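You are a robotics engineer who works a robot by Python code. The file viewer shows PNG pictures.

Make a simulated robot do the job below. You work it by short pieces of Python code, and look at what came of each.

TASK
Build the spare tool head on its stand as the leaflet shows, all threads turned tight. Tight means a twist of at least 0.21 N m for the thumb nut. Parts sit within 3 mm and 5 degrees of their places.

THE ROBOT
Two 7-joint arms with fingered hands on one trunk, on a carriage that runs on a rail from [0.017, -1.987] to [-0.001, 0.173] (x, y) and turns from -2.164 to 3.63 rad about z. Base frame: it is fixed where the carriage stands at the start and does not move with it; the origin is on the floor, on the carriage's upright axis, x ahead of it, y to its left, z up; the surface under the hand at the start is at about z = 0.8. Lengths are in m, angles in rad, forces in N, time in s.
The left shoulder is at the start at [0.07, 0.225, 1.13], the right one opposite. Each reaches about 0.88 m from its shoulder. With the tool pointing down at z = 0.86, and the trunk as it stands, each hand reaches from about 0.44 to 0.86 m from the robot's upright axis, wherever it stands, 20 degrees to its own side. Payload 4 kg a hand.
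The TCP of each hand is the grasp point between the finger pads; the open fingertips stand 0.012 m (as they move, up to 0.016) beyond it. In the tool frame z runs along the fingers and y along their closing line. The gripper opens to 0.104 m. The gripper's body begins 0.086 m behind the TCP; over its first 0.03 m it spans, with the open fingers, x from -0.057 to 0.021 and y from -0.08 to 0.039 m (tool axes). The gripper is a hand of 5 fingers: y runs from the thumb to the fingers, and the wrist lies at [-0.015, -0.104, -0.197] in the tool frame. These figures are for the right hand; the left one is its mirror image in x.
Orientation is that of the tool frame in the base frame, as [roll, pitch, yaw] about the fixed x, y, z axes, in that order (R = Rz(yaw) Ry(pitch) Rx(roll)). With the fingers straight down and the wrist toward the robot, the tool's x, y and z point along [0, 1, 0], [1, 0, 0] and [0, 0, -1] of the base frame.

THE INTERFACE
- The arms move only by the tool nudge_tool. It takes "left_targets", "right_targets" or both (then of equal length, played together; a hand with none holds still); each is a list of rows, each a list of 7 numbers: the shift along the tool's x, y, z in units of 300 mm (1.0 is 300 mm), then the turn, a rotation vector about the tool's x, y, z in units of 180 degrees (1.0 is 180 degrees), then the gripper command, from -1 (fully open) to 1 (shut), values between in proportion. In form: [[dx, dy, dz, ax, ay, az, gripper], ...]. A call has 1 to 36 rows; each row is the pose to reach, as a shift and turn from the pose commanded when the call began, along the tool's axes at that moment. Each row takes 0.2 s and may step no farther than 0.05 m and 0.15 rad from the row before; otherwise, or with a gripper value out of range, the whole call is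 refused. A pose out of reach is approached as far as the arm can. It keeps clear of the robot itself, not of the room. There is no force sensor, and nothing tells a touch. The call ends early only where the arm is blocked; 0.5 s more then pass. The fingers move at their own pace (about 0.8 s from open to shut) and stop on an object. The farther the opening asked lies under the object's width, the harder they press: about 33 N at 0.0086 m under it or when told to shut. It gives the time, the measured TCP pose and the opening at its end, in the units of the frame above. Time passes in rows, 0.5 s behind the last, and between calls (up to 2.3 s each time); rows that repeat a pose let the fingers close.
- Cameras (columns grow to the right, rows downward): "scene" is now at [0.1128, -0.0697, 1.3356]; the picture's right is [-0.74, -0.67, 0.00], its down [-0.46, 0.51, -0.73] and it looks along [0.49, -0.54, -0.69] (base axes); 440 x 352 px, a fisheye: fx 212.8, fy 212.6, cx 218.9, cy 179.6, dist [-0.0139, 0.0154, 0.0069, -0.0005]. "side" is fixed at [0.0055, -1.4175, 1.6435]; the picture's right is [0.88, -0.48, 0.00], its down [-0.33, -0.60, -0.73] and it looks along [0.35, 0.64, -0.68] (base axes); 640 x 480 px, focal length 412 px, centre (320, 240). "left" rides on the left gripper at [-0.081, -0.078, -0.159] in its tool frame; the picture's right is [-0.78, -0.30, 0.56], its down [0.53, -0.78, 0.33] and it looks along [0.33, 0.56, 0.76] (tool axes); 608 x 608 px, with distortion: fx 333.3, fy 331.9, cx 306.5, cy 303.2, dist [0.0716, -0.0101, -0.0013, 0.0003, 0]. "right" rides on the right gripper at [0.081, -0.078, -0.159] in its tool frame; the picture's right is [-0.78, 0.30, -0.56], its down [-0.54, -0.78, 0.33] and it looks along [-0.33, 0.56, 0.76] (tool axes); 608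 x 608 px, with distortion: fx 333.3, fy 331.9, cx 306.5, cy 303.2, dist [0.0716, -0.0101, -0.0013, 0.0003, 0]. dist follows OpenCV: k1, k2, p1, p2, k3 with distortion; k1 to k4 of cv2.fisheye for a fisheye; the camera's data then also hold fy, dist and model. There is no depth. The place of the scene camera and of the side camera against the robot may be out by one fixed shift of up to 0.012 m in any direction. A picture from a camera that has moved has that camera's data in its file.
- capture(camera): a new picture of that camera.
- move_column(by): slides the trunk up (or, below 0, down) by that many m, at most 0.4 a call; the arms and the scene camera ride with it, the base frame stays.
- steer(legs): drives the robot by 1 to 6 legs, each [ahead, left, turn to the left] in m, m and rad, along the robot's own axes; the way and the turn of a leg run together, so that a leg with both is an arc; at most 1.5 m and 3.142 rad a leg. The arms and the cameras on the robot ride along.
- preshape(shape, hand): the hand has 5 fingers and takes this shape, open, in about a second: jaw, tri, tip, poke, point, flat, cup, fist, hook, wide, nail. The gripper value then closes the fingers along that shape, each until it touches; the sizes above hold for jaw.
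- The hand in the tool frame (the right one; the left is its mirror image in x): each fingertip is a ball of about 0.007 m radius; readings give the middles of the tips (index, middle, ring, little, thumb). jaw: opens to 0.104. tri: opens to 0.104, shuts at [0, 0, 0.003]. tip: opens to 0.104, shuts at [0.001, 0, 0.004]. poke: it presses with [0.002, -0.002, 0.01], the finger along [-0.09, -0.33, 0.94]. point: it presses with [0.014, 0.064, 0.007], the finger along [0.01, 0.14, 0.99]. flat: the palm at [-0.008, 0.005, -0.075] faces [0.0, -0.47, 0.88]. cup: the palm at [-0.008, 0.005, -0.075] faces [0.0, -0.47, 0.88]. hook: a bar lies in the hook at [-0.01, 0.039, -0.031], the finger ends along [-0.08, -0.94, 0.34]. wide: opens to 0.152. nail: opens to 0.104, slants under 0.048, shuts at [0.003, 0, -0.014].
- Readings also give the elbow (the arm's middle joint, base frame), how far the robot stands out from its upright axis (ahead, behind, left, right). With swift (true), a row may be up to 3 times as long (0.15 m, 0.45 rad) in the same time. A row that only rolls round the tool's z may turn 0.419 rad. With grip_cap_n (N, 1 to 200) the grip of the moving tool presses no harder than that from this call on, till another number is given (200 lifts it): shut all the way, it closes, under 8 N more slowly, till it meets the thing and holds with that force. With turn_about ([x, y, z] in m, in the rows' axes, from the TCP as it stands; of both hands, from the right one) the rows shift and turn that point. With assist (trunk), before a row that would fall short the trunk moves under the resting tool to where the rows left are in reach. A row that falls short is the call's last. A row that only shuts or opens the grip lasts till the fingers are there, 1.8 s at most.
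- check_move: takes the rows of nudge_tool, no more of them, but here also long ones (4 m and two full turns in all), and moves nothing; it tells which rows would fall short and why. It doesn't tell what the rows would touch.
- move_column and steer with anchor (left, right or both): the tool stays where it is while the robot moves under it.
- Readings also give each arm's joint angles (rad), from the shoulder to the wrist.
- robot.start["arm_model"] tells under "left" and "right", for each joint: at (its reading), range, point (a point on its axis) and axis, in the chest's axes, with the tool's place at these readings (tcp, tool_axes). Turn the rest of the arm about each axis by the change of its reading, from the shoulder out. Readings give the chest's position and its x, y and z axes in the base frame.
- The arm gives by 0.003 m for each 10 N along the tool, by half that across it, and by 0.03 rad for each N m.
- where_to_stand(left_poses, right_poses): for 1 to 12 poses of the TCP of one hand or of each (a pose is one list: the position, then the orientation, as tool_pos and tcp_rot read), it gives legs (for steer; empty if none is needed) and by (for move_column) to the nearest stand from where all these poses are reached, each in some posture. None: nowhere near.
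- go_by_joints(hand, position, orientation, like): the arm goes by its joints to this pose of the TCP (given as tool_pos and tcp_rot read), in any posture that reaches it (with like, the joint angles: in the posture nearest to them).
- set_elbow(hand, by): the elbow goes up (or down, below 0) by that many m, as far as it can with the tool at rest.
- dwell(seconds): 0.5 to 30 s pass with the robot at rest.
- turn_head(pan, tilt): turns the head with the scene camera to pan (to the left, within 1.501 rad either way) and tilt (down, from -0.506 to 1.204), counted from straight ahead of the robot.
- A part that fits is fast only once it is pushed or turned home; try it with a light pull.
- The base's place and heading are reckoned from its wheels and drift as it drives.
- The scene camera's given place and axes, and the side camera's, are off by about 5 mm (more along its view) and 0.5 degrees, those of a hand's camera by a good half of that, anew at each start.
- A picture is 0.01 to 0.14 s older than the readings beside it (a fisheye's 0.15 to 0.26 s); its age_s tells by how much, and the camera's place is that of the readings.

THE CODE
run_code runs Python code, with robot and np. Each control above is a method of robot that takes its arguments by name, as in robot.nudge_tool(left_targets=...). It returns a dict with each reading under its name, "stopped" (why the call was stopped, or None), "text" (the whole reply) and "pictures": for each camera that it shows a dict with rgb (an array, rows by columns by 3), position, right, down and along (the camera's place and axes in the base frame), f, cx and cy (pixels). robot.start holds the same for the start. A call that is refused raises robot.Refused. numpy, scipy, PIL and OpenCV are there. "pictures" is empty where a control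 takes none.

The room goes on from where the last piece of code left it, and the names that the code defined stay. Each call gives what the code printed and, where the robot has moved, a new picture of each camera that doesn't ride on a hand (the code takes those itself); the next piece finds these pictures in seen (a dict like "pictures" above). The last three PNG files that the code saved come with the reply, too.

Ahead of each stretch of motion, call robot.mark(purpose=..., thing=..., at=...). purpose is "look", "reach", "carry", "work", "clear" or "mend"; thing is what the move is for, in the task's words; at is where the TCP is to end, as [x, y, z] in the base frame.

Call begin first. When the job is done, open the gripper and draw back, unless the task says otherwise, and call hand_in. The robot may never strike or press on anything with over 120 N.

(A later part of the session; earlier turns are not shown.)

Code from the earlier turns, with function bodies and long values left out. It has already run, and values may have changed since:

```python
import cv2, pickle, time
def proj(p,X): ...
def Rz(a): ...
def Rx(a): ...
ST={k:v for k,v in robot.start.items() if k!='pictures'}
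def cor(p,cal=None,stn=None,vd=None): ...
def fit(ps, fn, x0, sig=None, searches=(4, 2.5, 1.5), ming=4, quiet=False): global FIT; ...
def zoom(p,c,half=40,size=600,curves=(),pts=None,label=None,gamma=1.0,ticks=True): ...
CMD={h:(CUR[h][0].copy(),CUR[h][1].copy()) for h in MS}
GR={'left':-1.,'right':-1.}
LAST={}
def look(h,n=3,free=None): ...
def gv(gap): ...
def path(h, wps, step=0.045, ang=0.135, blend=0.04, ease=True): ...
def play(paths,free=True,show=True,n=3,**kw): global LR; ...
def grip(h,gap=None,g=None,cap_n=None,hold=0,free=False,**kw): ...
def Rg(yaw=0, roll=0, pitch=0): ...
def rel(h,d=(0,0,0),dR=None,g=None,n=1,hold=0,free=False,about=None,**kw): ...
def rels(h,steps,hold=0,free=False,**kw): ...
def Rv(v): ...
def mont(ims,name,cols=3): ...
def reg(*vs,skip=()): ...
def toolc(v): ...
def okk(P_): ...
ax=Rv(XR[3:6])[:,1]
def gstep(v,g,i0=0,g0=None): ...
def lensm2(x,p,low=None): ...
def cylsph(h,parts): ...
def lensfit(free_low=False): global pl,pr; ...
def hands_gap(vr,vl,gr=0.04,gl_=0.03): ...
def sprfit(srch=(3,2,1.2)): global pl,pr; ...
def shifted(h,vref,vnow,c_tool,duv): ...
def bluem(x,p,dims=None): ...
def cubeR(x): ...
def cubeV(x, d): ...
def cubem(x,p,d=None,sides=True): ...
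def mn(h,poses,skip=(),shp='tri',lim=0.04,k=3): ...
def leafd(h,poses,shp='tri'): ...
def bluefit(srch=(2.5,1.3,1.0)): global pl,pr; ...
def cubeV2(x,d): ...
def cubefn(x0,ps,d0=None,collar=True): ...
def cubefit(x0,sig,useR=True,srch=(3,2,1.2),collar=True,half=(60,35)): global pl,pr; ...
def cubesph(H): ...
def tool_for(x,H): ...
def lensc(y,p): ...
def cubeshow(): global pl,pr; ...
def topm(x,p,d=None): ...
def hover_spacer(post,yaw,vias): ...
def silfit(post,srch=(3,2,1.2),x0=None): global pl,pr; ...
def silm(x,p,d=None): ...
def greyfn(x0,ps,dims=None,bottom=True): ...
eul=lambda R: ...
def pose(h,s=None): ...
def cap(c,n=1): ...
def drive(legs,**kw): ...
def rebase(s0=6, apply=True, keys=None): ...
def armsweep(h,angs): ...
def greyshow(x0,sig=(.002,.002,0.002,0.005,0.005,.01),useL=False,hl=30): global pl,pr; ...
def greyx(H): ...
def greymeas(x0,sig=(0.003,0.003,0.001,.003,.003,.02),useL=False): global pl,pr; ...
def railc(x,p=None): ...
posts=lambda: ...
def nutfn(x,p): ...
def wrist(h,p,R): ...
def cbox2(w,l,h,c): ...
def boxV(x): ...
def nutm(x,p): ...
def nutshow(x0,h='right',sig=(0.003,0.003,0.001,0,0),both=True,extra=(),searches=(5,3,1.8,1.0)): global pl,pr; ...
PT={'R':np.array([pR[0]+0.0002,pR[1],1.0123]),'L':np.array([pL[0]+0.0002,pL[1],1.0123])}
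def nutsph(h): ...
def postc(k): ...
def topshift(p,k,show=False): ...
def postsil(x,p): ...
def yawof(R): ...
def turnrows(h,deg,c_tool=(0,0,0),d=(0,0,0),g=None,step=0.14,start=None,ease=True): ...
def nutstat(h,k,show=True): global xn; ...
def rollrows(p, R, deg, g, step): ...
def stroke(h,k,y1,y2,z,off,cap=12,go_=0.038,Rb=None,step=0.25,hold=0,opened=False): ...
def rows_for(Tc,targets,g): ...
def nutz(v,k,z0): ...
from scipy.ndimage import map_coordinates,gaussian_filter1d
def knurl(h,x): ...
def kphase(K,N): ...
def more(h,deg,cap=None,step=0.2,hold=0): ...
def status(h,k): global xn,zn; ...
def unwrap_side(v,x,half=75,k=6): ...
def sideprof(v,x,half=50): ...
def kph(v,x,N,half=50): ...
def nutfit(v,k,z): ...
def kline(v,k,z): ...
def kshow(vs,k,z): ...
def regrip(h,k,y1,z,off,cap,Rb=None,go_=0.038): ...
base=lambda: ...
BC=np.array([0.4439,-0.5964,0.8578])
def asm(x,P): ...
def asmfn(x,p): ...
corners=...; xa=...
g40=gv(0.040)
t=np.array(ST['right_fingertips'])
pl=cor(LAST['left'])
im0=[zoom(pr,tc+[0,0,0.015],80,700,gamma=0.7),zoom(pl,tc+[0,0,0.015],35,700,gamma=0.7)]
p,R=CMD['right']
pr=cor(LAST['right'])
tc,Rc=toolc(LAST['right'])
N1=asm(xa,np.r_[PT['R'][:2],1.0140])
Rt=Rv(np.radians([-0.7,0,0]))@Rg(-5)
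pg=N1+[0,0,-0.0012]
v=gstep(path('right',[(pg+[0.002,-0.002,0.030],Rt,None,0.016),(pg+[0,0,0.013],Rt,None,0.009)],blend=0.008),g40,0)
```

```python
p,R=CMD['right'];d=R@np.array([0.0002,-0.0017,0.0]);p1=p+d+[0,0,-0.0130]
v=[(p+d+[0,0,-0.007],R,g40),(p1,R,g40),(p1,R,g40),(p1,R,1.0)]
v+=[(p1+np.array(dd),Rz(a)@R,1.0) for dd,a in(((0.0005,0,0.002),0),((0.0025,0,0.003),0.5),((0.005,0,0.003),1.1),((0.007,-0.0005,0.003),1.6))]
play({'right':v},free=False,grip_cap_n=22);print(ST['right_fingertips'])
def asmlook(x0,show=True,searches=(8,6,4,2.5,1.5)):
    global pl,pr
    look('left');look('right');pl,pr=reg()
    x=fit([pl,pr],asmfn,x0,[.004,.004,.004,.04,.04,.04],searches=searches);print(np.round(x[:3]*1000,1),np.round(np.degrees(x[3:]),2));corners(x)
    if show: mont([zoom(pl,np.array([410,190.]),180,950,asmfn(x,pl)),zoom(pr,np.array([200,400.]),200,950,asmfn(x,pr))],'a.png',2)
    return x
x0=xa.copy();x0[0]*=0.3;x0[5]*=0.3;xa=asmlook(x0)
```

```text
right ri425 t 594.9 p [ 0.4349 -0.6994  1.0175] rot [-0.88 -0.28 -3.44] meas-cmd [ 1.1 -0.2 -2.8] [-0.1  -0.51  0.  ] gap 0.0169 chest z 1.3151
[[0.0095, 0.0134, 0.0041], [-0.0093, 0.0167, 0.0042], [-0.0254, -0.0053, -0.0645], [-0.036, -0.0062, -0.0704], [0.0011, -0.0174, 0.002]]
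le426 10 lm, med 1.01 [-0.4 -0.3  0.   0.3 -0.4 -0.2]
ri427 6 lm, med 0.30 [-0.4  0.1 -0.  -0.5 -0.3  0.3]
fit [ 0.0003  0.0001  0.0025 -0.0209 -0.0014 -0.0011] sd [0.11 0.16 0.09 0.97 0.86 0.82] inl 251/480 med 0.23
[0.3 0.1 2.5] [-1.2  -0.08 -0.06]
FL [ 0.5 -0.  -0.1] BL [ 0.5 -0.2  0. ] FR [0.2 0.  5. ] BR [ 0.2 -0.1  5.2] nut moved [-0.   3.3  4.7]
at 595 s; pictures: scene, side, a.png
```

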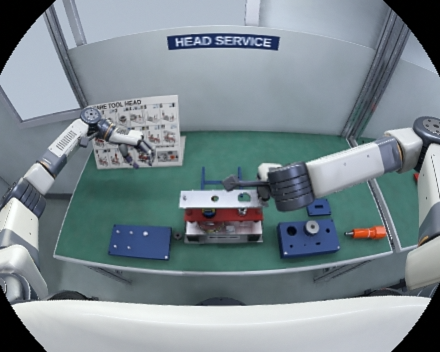

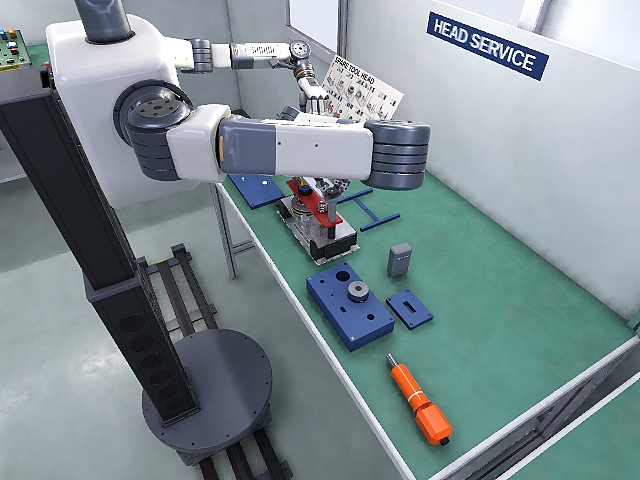

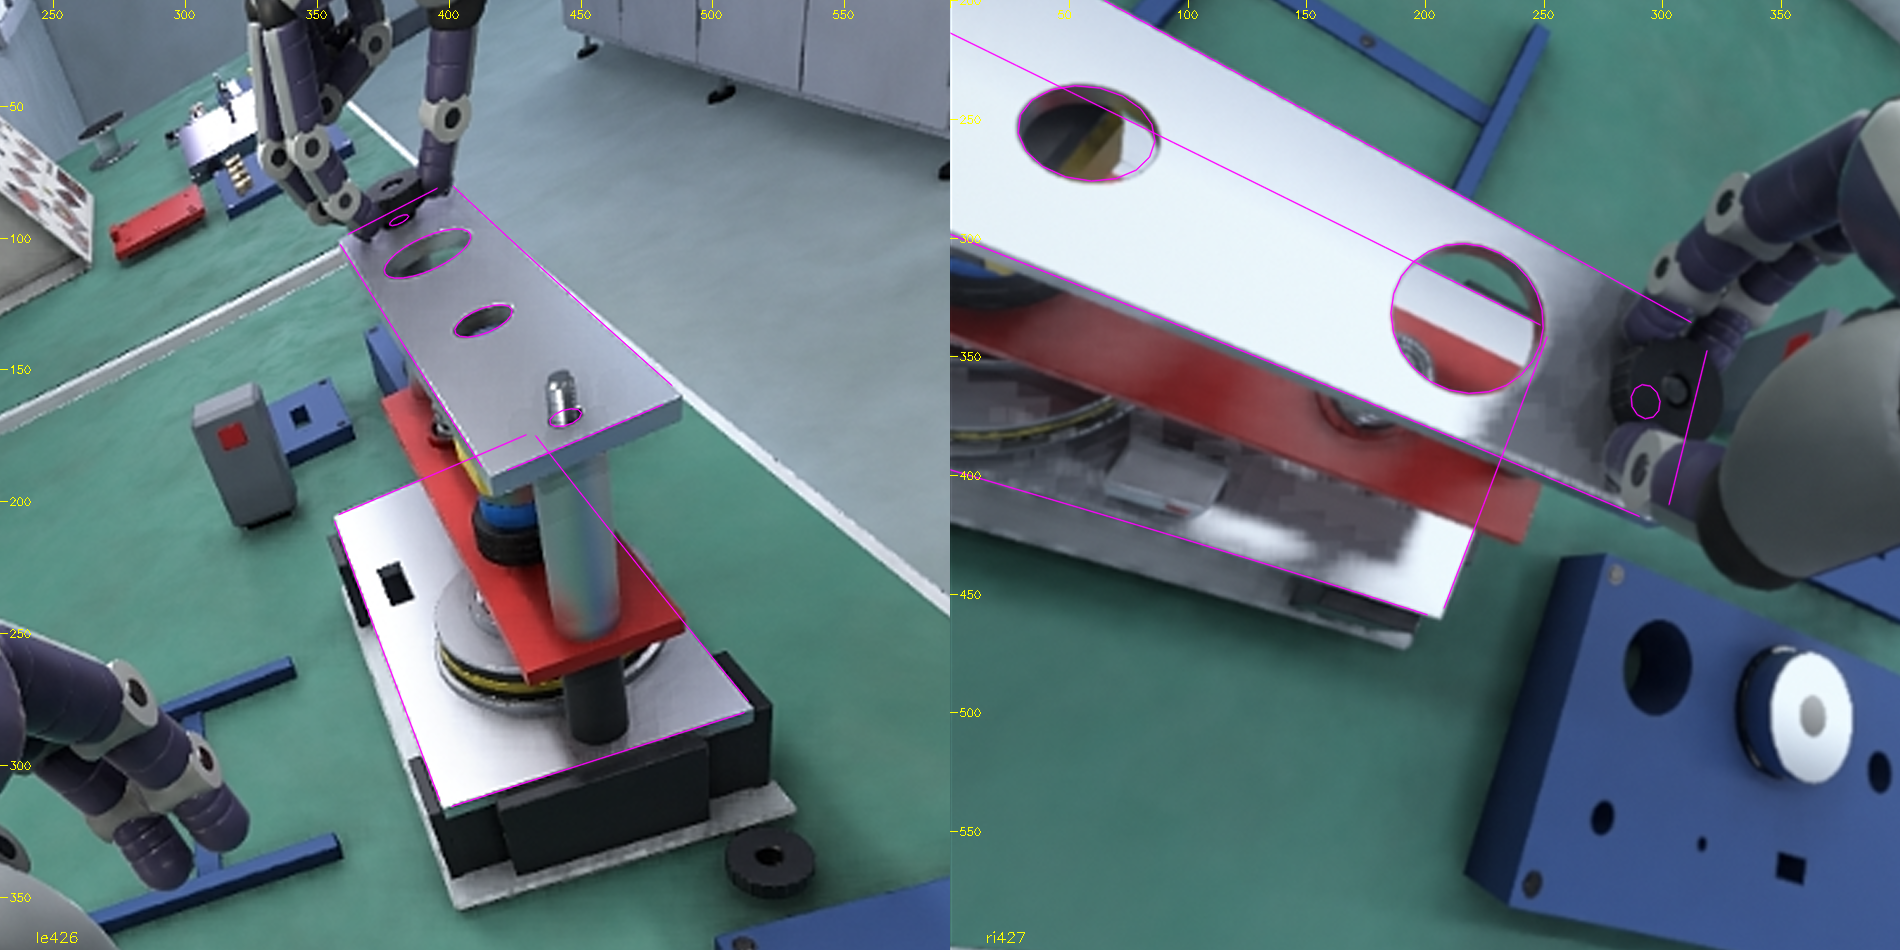

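```python
rel('right',(0,-0.0032,-0.008),Rx(0.8),n=4,hold=0)
xa=asmlook(np.zeros(6));print(ST['right_fingertips'])
```

```text
right ri428 t 595.9 p [ 0.4344 -0.7008  1.0151] rot [ 0.3  -0.66 -3.41] meas-cmd [0.6 1.6 2.8] [ 0.26 -0.95  0.03] gap 0.0169 chest z 1.3148
le429 10 lm, med 0.75 [-0.3 -0.2 -0.1  0.4 -0.2 -0.1]
ri430 7 lm, med 0.38 [-0.4 -0.2  0.   1.  -0.6  0.3]
fit [ 0.0002 -0.0005  0.0019 -0.0199 -0.0017 -0.0003] sd [0.11 0.16 0.09 0.96 0.91 0.93] inl 260/480 med 0.26
[ 0.2 -0.5  1.9] [-1.14 -0.1  -0.02]
FL [ 0.3 -0.7 -0.6] BL [ 0.3 -0.7 -0.4] FR [ 0.2 -0.6  4.2] BR [ 0.2 -0.7  4.4] nut moved [-0.1  2.5  4. ]
[[0.0095, 0.0134, 0.0041], [-0.0087, 0.0165, 0.0036], [-0.0254, -0.0053, -0.0645], [-0.0371, -0.0051, -0.0716], [0.0011, -0.0174, 0.002]]
at 596 s; pictures: scene, side, a.png
```

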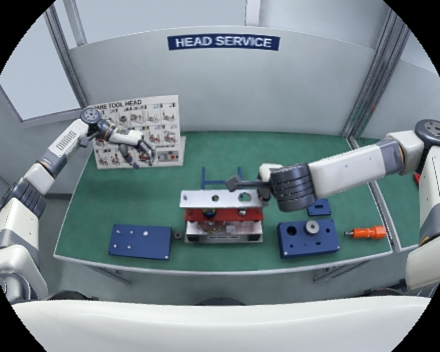

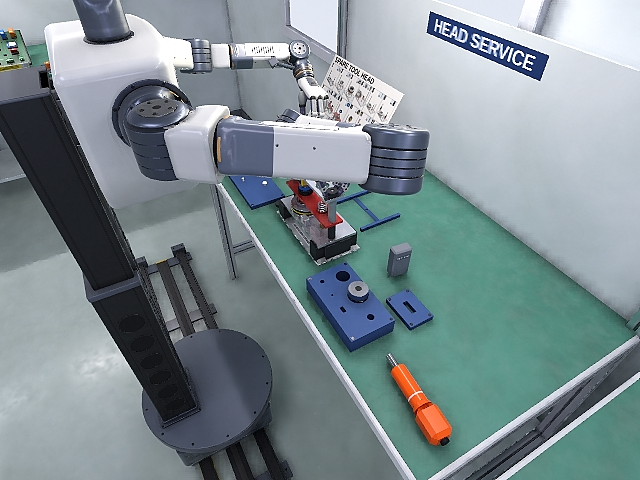

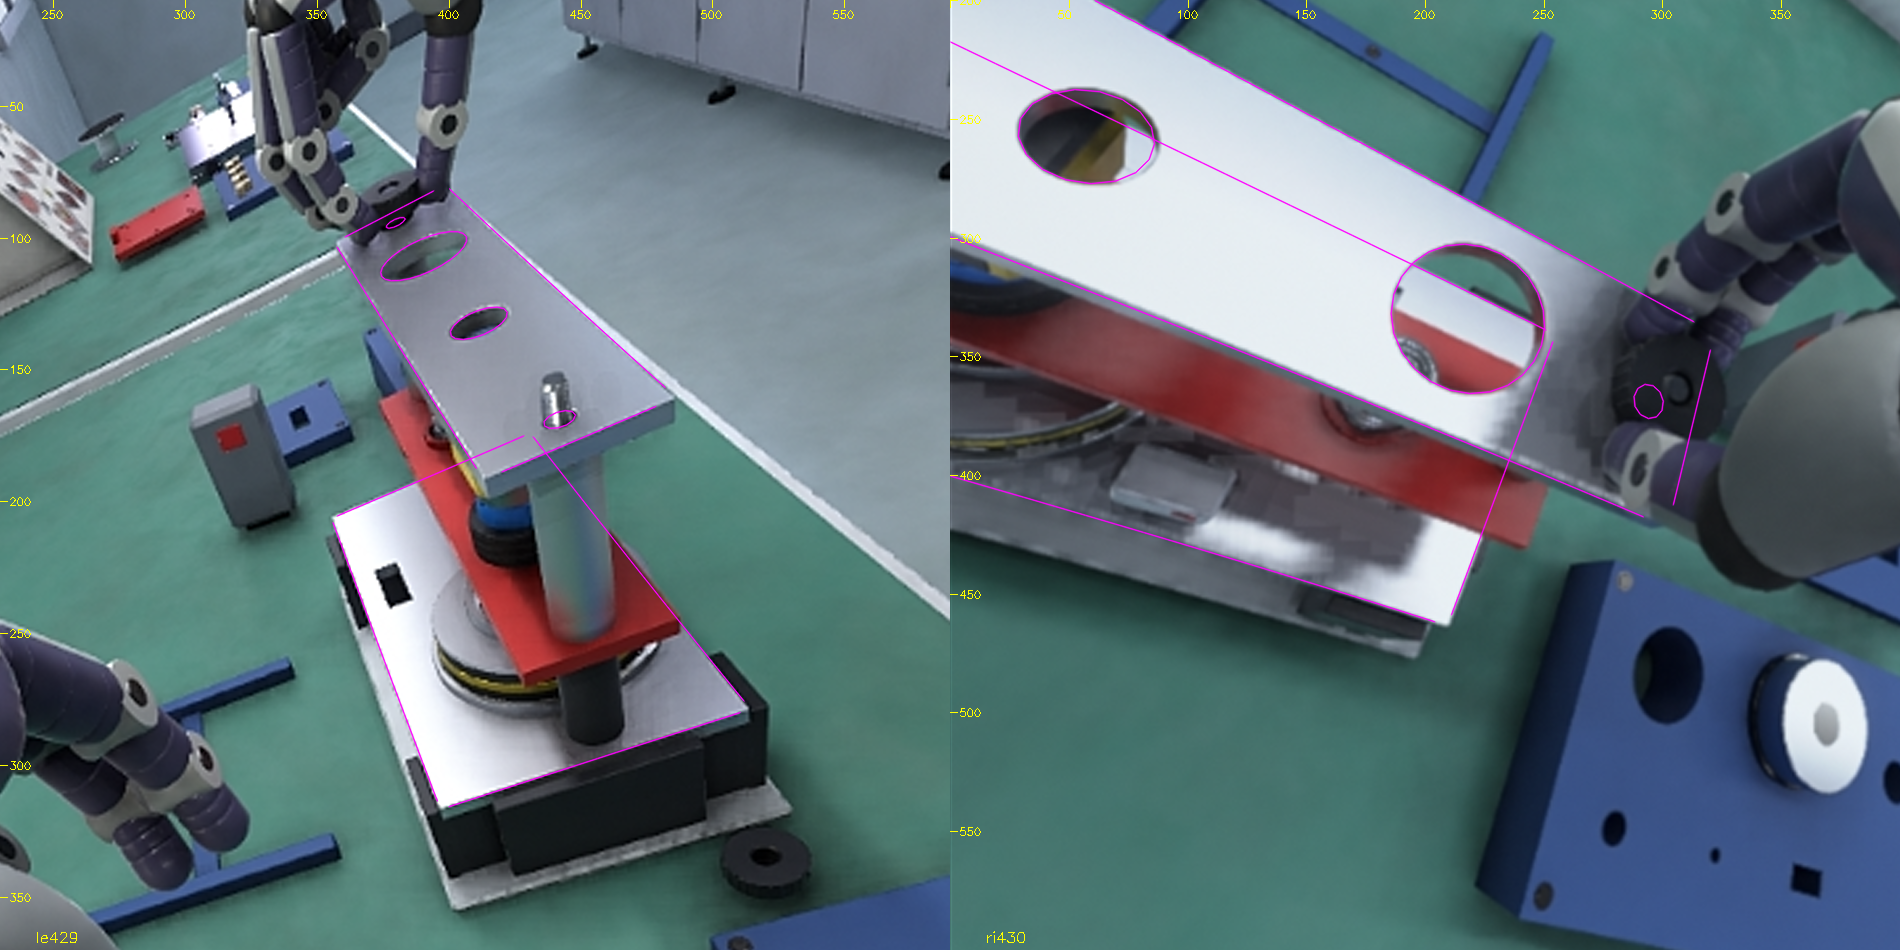

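```python
SK=('baseBL','baseBR','baseFL','baseFR','postLtop','postRtop','slot')
def asmlook(x0,show=True,searches=(8,6,4,2.5,1.5),new=True):
    global pl,pr
    if new: look('left');look('right')
    pl,pr=reg(skip=SK)
    x=fit([pl,pr],asmfn,x0,[.004,.004,.004,.04,.04,.04],searches=searches);print(np.round(x[:3]*1000,1),np.round(np.degrees(x[3:]),2));corners(x)
    if show: mont([zoom(pl,np.array([410,190.]),180,950,asmfn(x,pl)),zoom(pr,np.array([200,400.]),200,950,asmfn(x,pr))],'a.png',2)
    return x
xa=asmlook(xa,show=False,new=False)
s=robot.capture(camera='side')['pictures']['side']
def Bc(a,b,z=0): return BC+Rz(0.45)@np.array([a*0.06,b*0.1222,z])
p0=cor('le411');q0=cor('ri410')
ims=[zoom(p,Bc(a,b),hf,480,gamma=0.6) for p in(p0,pl) for a,b,hf in((1,-1,22),(1,1,32),(0,1,45),(-1,1,32))]
ims+=[zoom(q0,Bc(-1,-1),40,480,gamma=0.6),zoom(pr,Bc(-1,-1),40,480,gamma=0.6),zoom(pr,Bc(1,-0.8),40,480,gamma=0.6),cv2.resize((255*(s['rgb'][220:270,305:365]/255.)**0.6).astype(np.uint8),(480,480),interpolation=cv2.INTER_CUBIC)]
mont(ims,'a.png',4)
```

```text
le429 6 lm, med 0.31 [-0.3 -0.1  0.2  0.7 -0.5  0.2]
ri430 6 lm, med 0.26 [-0.4 -0.5 -0.1  0.8 -0.6  0.3]
fit [ 0.0005 -0.0005  0.0019 -0.0202 -0.0017 -0.0009] sd [0.11 0.17 0.09 1.01 0.92 0.95] inl 259/480 med 0.31
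[ 0.5 -0.5  1.9] [-1.16 -0.1  -0.05]
FL [ 0.6 -0.6 -0.7] BL [ 0.6 -0.7 -0.5] FR [ 0.4 -0.5  4.2] BR [ 0.4 -0.6  4.4] nut moved [0.1 2.6 4. ]
at 596 s; pictures: a.png
```

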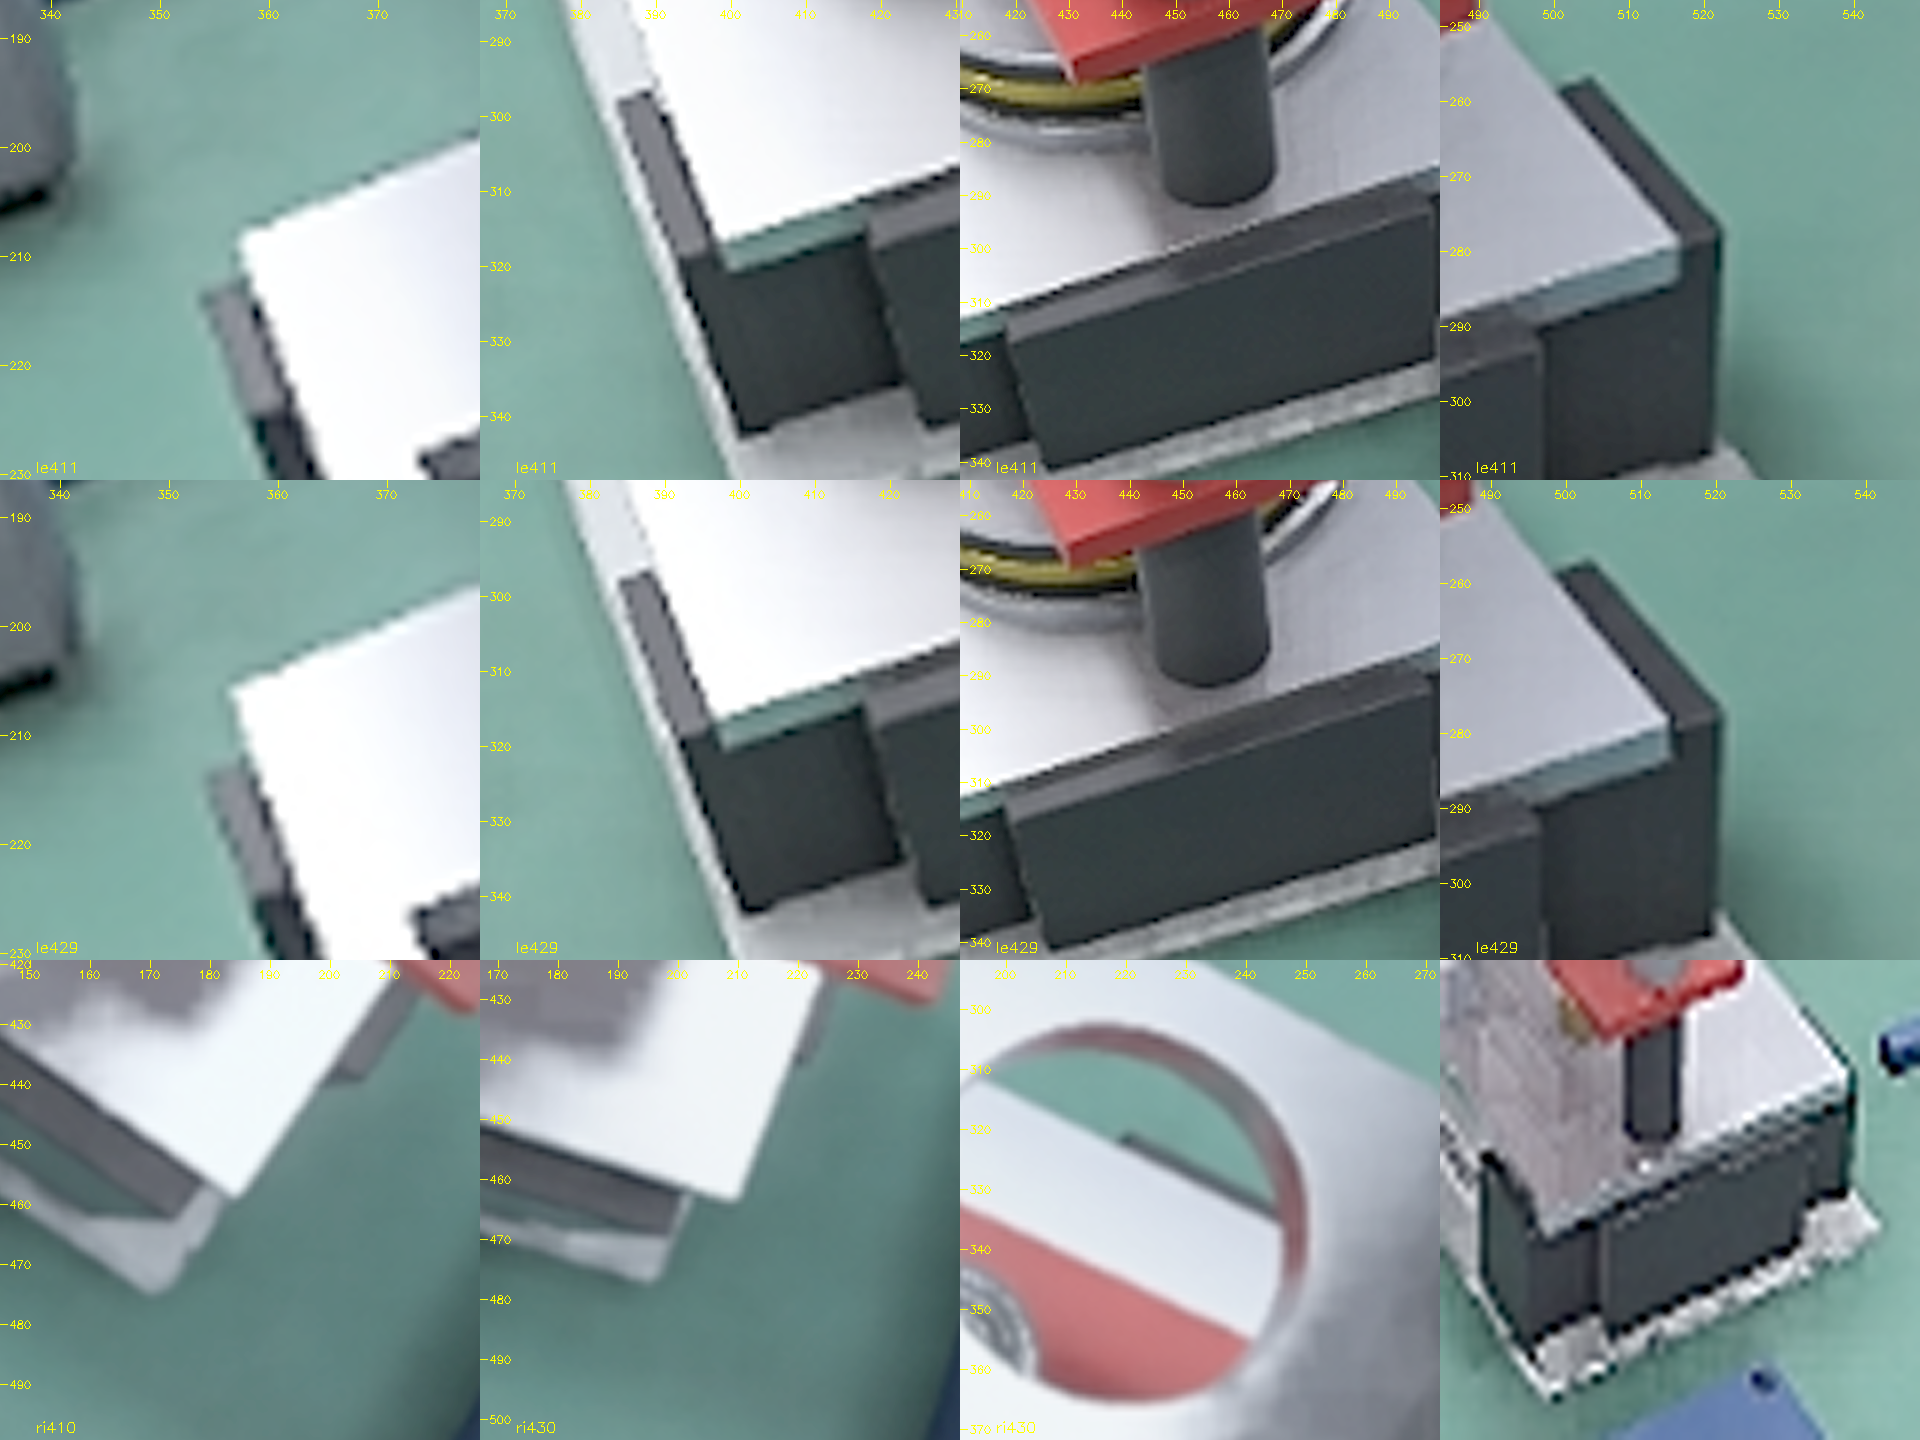

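```python
rels('right',[((-0.0003,0.0020,0.005),2),((-0.0003,0.0022,0.002),2),((0,-0.0006,-0.0065),3)],hold=0)
xa=asmlook(np.r_[0,0,0.001,-0.008,0,0]);print(ST['right_fingertips'])
```

```text
right ri431 t 597.9 p [ 0.4346 -0.699   1.0155] rot [ 0.19 -0.62 -3.66] meas-cmd [ 1.4 -0.2  2.7] [ 0.15 -0.9  -0.22] gap 0.0172 chest z 1.3097
le432 5 lm, med 0.60 [-0.5 -0.4  0.6  0.2 -0.9 -0. ]
ri433 6 lm, med 0.20 [-0.  -0.1 -0.2  0.1  0.   0. ]
fit [ 0.0005 -0.      0.0023 -0.0221 -0.0006 -0.0011] sd [0.11 0.16 0.09 0.96 0.91 0.91] inl 256/480 med 0.28
[ 0.5 -0.   2.3] [-1.27 -0.03 -0.06]
FL [ 0.6 -0.2 -0.4] BL [ 0.6 -0.3 -0.4] FR [ 0.4 -0.1  5. ] BR [ 0.4 -0.2  5. ] nut moved [0.3 3.3 4.6]
[[0.0095, 0.0134, 0.0041], [-0.0086, 0.0174, 0.0047], [-0.0254, -0.0053, -0.0645], [-0.0371, -0.0051, -0.0716], [0.0, -0.0175, 0.002]]
at 598 s; pictures: scene, side, a.png
```

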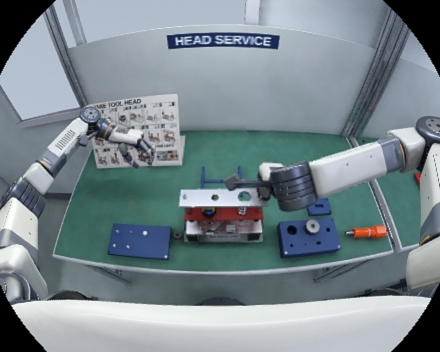

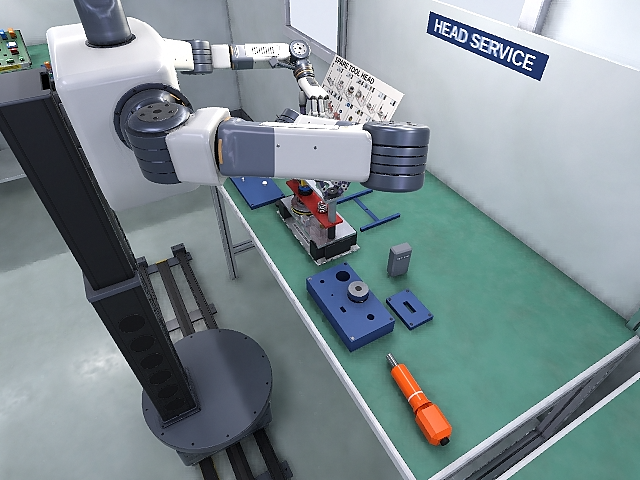

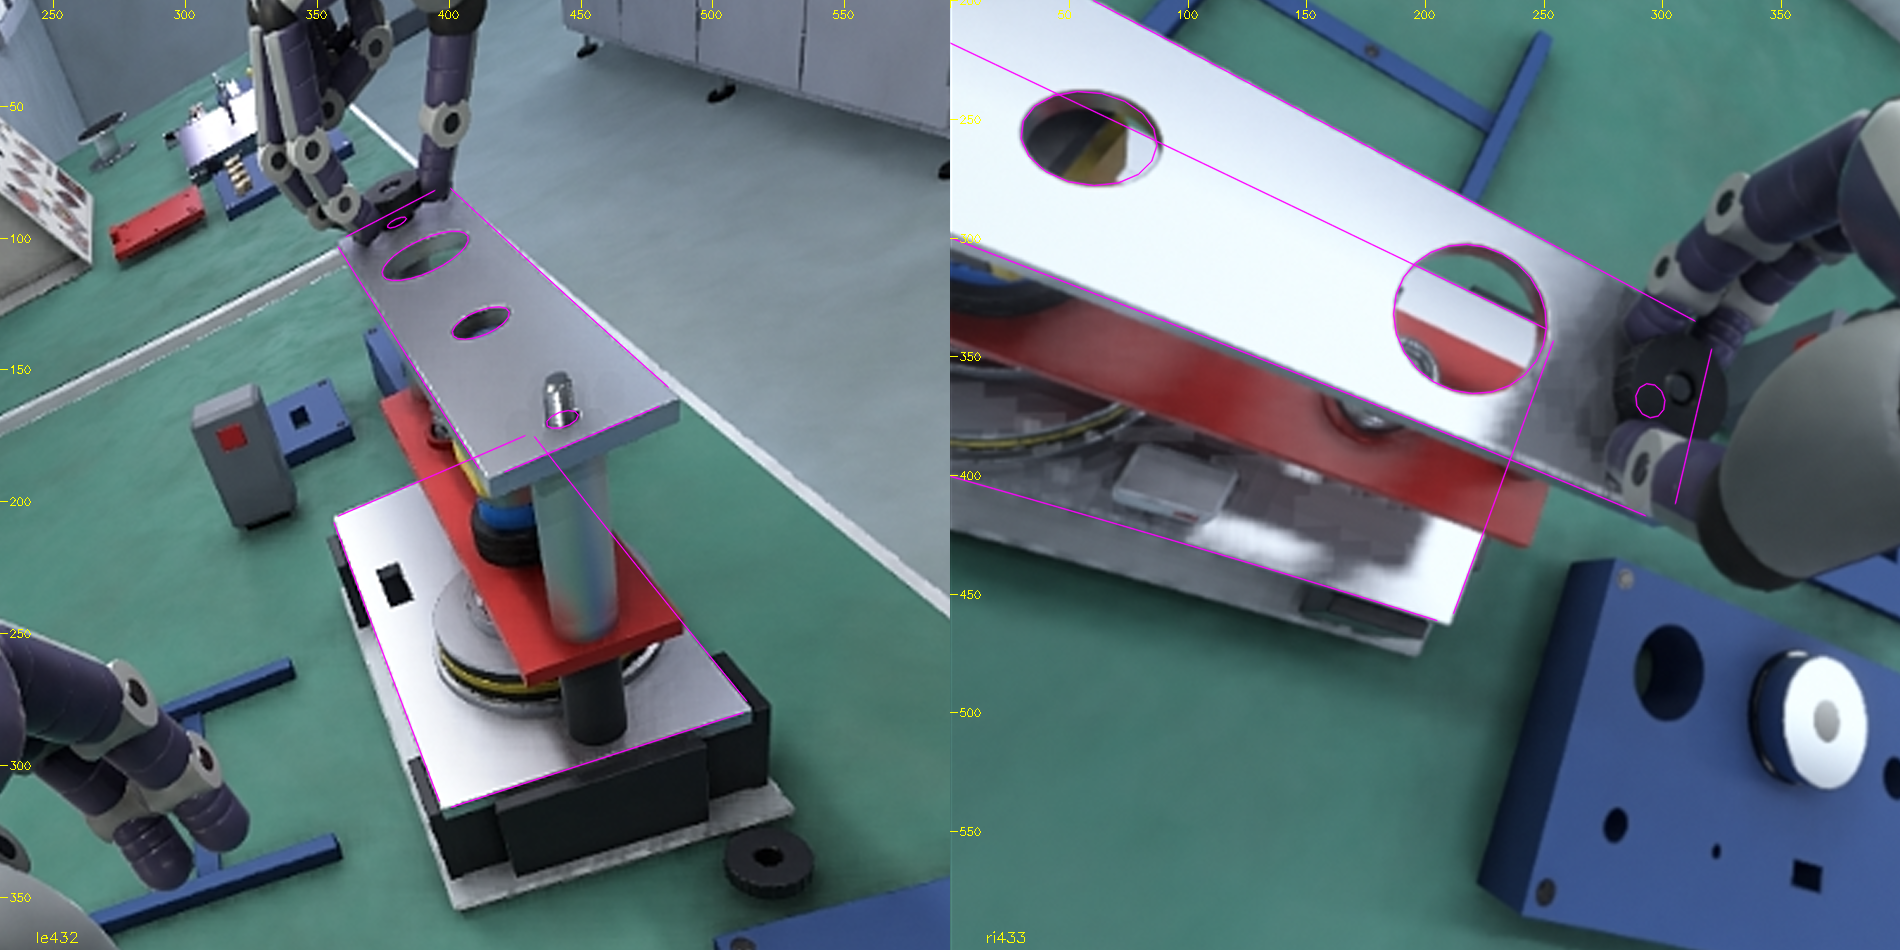

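```python
import matplotlib
matplotlib.use('Agg')
import matplotlib.pyplot as plt
def prof(v,kind,side,rng,z):
    p=cor(v);g=p['rgb'].astype(float).mean(2);Q=Rz(0.45);S=np.arange(-0.008,0.014,0.0001);o=0
    for t in np.linspace(*rng,25):
        P=np.c_[np.full(len(S),t),side*(0.1222+S),np.full(len(S),z)] if kind=='end' else np.c_[side*(0.06+S),np.full(len(S),t),np.full(len(S),z)]
        u=proj(p,BC+P@Q.T);o=o+map_coordinates(g,[u[:,1],u[:,0]],order=3)
    return S*1000,o/25
fig,ax=plt.subplots(2,4,figsize=(19,10));ax=ax.ravel()
for i,(nm,kind,side,rng,vs) in enumerate([('left end','end',1,(-0.03,-0.012),['le367','le401','le411','le429','le432']),('left front','side',-1,(0.088,0.112),['le367','le401','le411','le429','le432']),('left back','side',1,(0.088,0.112),['le367','le401','le411','le429','le432']),('right back','side',1,(-0.112,-0.09),['le367','le401','le411','le429','le432']),('right end','end',-1,(-0.033,-0.022),['ri382','ri400','ri410','ri430','ri433']),('right front','side',-1,(-0.112,-0.09),['ri382','ri400','ri410','ri430','ri433']),('right back','side',1,(-0.095,-0.085),['ri418','ri427','ri430','ri433'])]):
    for v in vs: S,o=prof(v,kind,side,rng,-0.001);ax[i].plot(S,o,label=v)
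    ax[i].set_title(nm);ax[i].legend();ax[i].grid();ax[i].set_xticks(np.arange(-8,15,2))
plt.tight_layout();plt.savefig('a.png');plt.close()
```

```text
Traceback (most recent call last):
  File "code315", line 1, in <module>
    import matplotlib
ModuleNotFoundError: No module named 'matplotlib'
at 598 s; pictures: none, as the robot has not moved
```

```python
def prof(v,kind,side,rng,z):
    p=cor(v);g=p['rgb'].astype(float).mean(2);Q=Rz(0.45);S=np.arange(-0.008,0.014,0.0001);o=0
    for t in np.linspace(*rng,25):
        P=np.c_[np.full(len(S),t),side*(0.1222+S),np.full(len(S),z)] if kind=='end' else np.c_[side*(0.06+S),np.full(len(S),t),np.full(len(S),z)]
        u=proj(p,BC+P@Q.T);o=o+map_coordinates(g,[u[:,1],u[:,0]],order=3)
    return S*1000,o/25
COL=[(0,0,255),(0,160,0),(0,190,190),(255,0,0),(255,0,255),(200,120,0),(0,0,0)]
def plot(series,title,W=620,H=460,yl=(0,260)):
    im=np.full((H,W,3),255,np.uint8);x0,x1=series[0][1][0],series[0][1][-1]
    for a in range(int(np.ceil(x0)),int(x1)+1):
        i=int((a-x0)/(x1-x0)*W);cv2.line(im,(i,0),(i,H),(225,225,225) if a else (150,150,150))
        if a%2==0: cv2.putText(im,str(a),(i-6,H-4),0,0.4,(0,0,0))
    for j,(n,X,Y) in enumerate(series):
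        u=np.c_[(X-x0)/(x1-x0)*W,H-(Y-yl[0])/(yl[1]-yl[0])*H];cv2.polylines(im,[(u*16).astype(np.int32)],False,COL[j],1,cv2.LINE_AA,4);cv2.putText(im,n,(W-70,40+16*j),0,0.45,COL[j])
    cv2.putText(im,title,(W-200,18),0,0.55,(0,0,0));return im
LV_=['le367','le401','le411','le429','le432'];RV_=['ri382','ri400','ri410','ri430','ri433']
ims=[plot([(v,)+prof(v,kind,side,rng,-0.001) for v in vs],nm) for nm,kind,side,rng,vs in [('left end','end',1,(0.012,0.03),LV_),('left front','side',-1,(0.088,0.112),LV_),('left back','side',1,(0.088,0.112),LV_),('right back','side',1,(-0.112,-0.09),LV_),('right end','end',-1,(-0.033,-0.022),RV_),('right front','side',-1,(-0.112,-0.09),RV_)]]
mont(ims,'a.png',3)
```

```text
at 598 s; pictures: a.png
```

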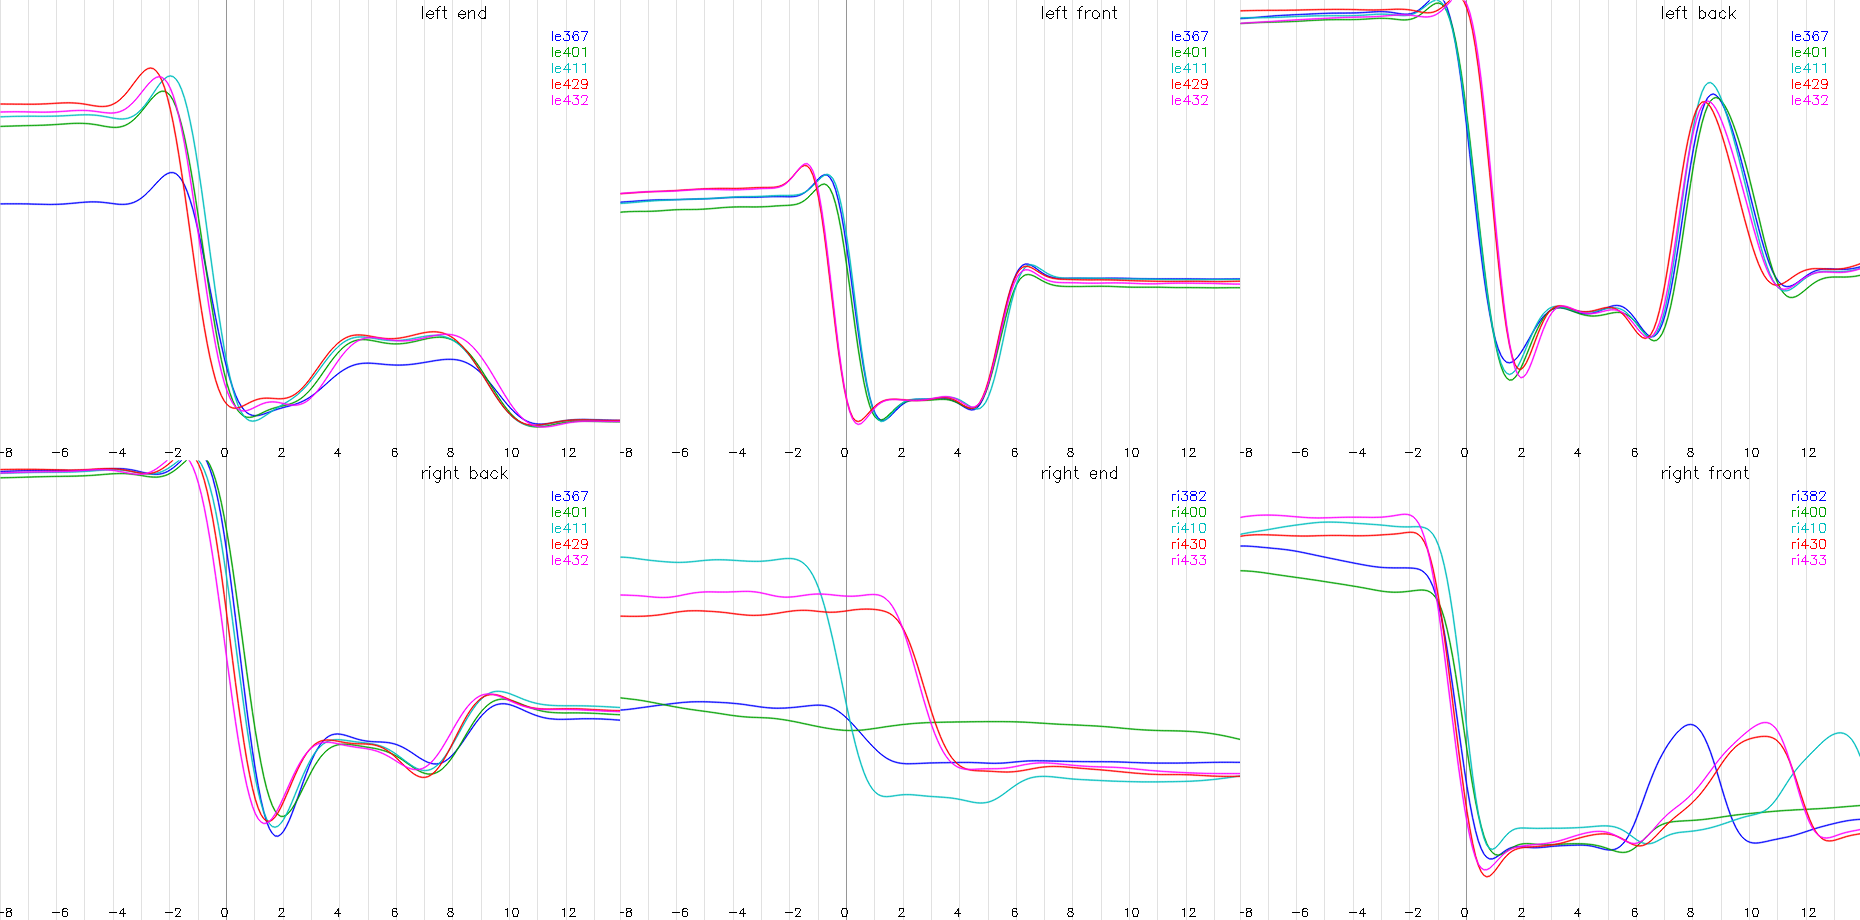

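```python
rels('right',[((0,0.0045,0.0008),3)],hold=0)
xa=asmlook(np.r_[0,0,0.0015,-0.015,0,0],show=False);print(ST['right_fingertips'])
LV_=['le367','le411','le426','le429','le432',LAST['left']]
ims=[plot([(v,)+prof(v,kind,side,rng,-0.001) for v in vs],nm) for nm,kind,side,rng,vs in [('left end','end',1,(0.012,0.03),LV_),('right back','side',1,(-0.112,-0.09),LV_)]]
mont(ims+[cv2.resize(zoom(pr,toolc(LAST['right'])[0],60,460,gamma=0.6),(620,460))],'a.png',3)
```

```text
right ri434 t 599.0 p [ 0.4352 -0.6965  1.0093] rot [ 0.02  0.06 -3.81] meas-cmd [ 2.1 -2.2 -4.3] [ 0.02 -0.22 -0.37] gap 0.0159 chest z 1.3093
le435 6 lm, med 0.41 [-0.3  0.4  0.  -0.6 -0.4  0.6]
ri436 5 lm, med 0.53 [ 0.6 -0.3 -0.2  0.3  1.  -0.2]
fit [ 0.0008  0.0014 -0.0002  0.0008 -0.002   0.0001] sd [0.1  0.16 0.09 0.93 0.87 0.89] inl 247/480 med 0.28
[ 0.8  1.4 -0.2] [ 0.04 -0.11  0.  ]
FL [ 0.8  1.4 -0.2] BL [0.8 1.4 0. ] FR [ 0.8  1.4 -0.4] BR [ 0.8  1.4 -0.1] nut moved [ 0.5  1.2 -0.3]
[[0.0086, 0.0097, 0.0029], [-0.01, 0.0161, 0.0037], [-0.0253, -0.0056, -0.0655], [-0.0364, -0.0046, -0.0713], [-0.0007, -0.0155, 0.0018]]
at 599 s; pictures: scene, side, a.png
```

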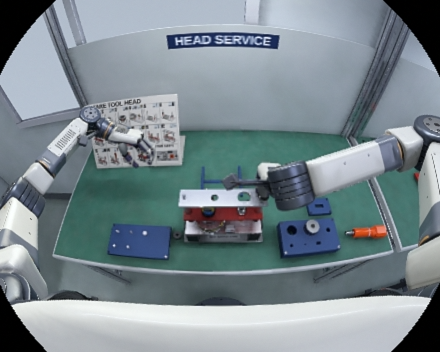

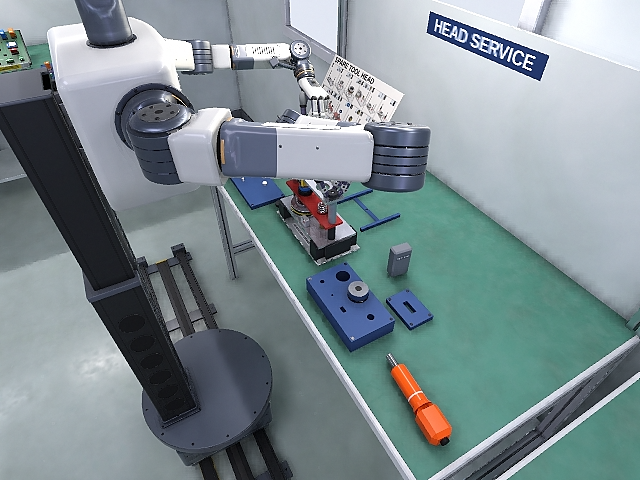

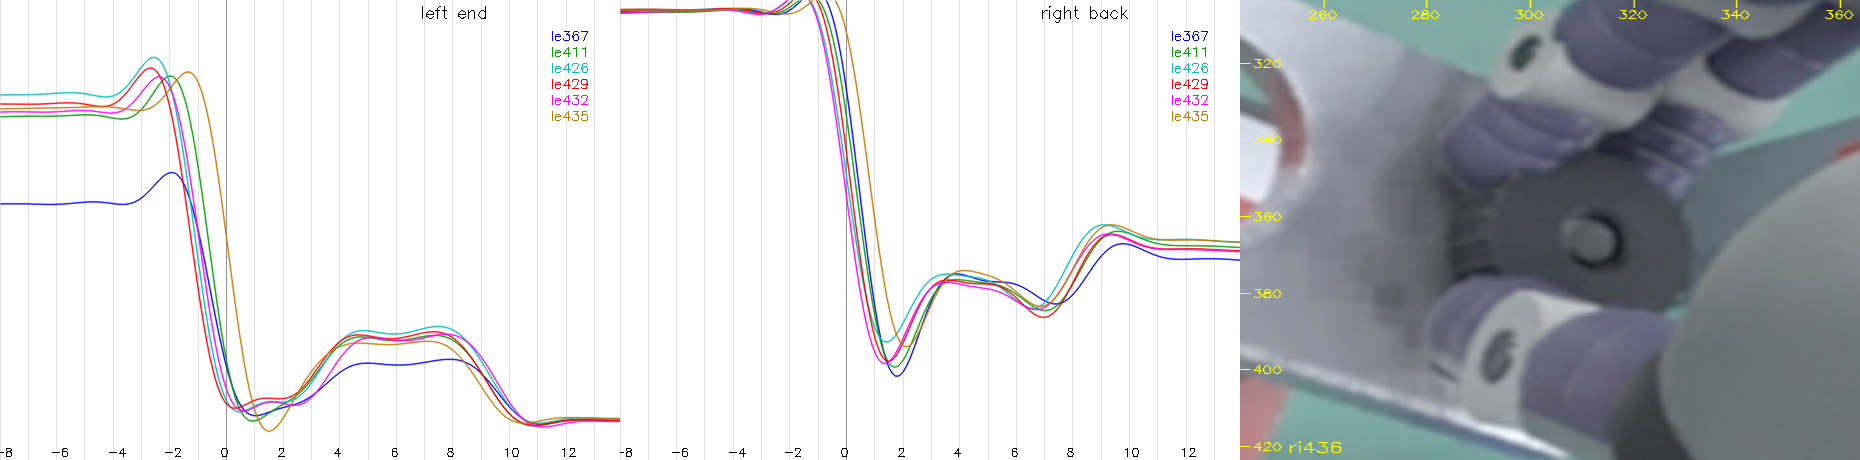

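```python
robot.mark(purpose='clear',thing='right thumb nut',at=[0.45,-0.73,1.06])
p,R=CMD['right'];p1=p+[0.0005,-0.0045,-0.002]
v=[(p+[0.0003,-0.0025,-0.002],R,1.0),(p1,R,1.0),(p1,R,gv(0.046))]
play({'right':v},free=False);t=np.array(ST['right_fingertips']);print(t)
if t[4][1]<-0.026 and t[0][1]>0.025 and t[1][1]>0.025:
    p,R=CMD['right'];v=[(p+np.array(d),R,GR['right']) for d in[(0,0,0.010),(0,0,0.028),(0.008,-0.012,0.045)]]
    play({'right':v},free=True)
xa=asmlook(xa);xA=xa.copy()
```

```text
right ri437 t 600.7 p [ 0.4354 -0.6991  1.0106] rot [ 0.2  -0.18 -3.6 ] meas-cmd [ 1.7 -0.3 -1. ] [ 0.19 -0.47 -0.16] gap 0.0465 chest z 1.3101
[[ 0.0091  0.0298  0.0037]
 [-0.0085  0.0314  0.0043]
 [-0.0248 -0.0063 -0.0555]
 [-0.0357 -0.0074 -0.0629]
 [ 0.0004 -0.031   0.003 ]]
right ri438 t 601.8 p [ 0.4432 -0.7115  1.0561] rot [ 0.35 -0.07 -3.56] meas-cmd [ 1.6 -0.7 -0.5] [ 0.35 -0.37 -0.12] gap 0.046 chest z 1.3081
le439 4 lm, med 0.22 [ 0.  -0.   0.1  0.1  0.3  0.3]
ri440 6 lm, med 0.29 [ 0.5  0.1 -0.4 -0.4  0.7 -0.3]
fit [ 0.0011  0.0011 -0.     -0.     -0.0019 -0.0002] sd [0.11 0.15 0.1  0.87 0.94 0.92] inl 260/480 med 0.20
[ 1.1  1.1 -0. ] [-0.   -0.11 -0.01]
FL [ 1.1  1.1 -0.1] BL [1.1 1.1 0.1] FR [ 1.1  1.1 -0.1] BR [1.1 1.1 0.1] nut moved [ 0.8  1.1 -0. ]
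at 602 s; pictures: scene, side, a.png
```

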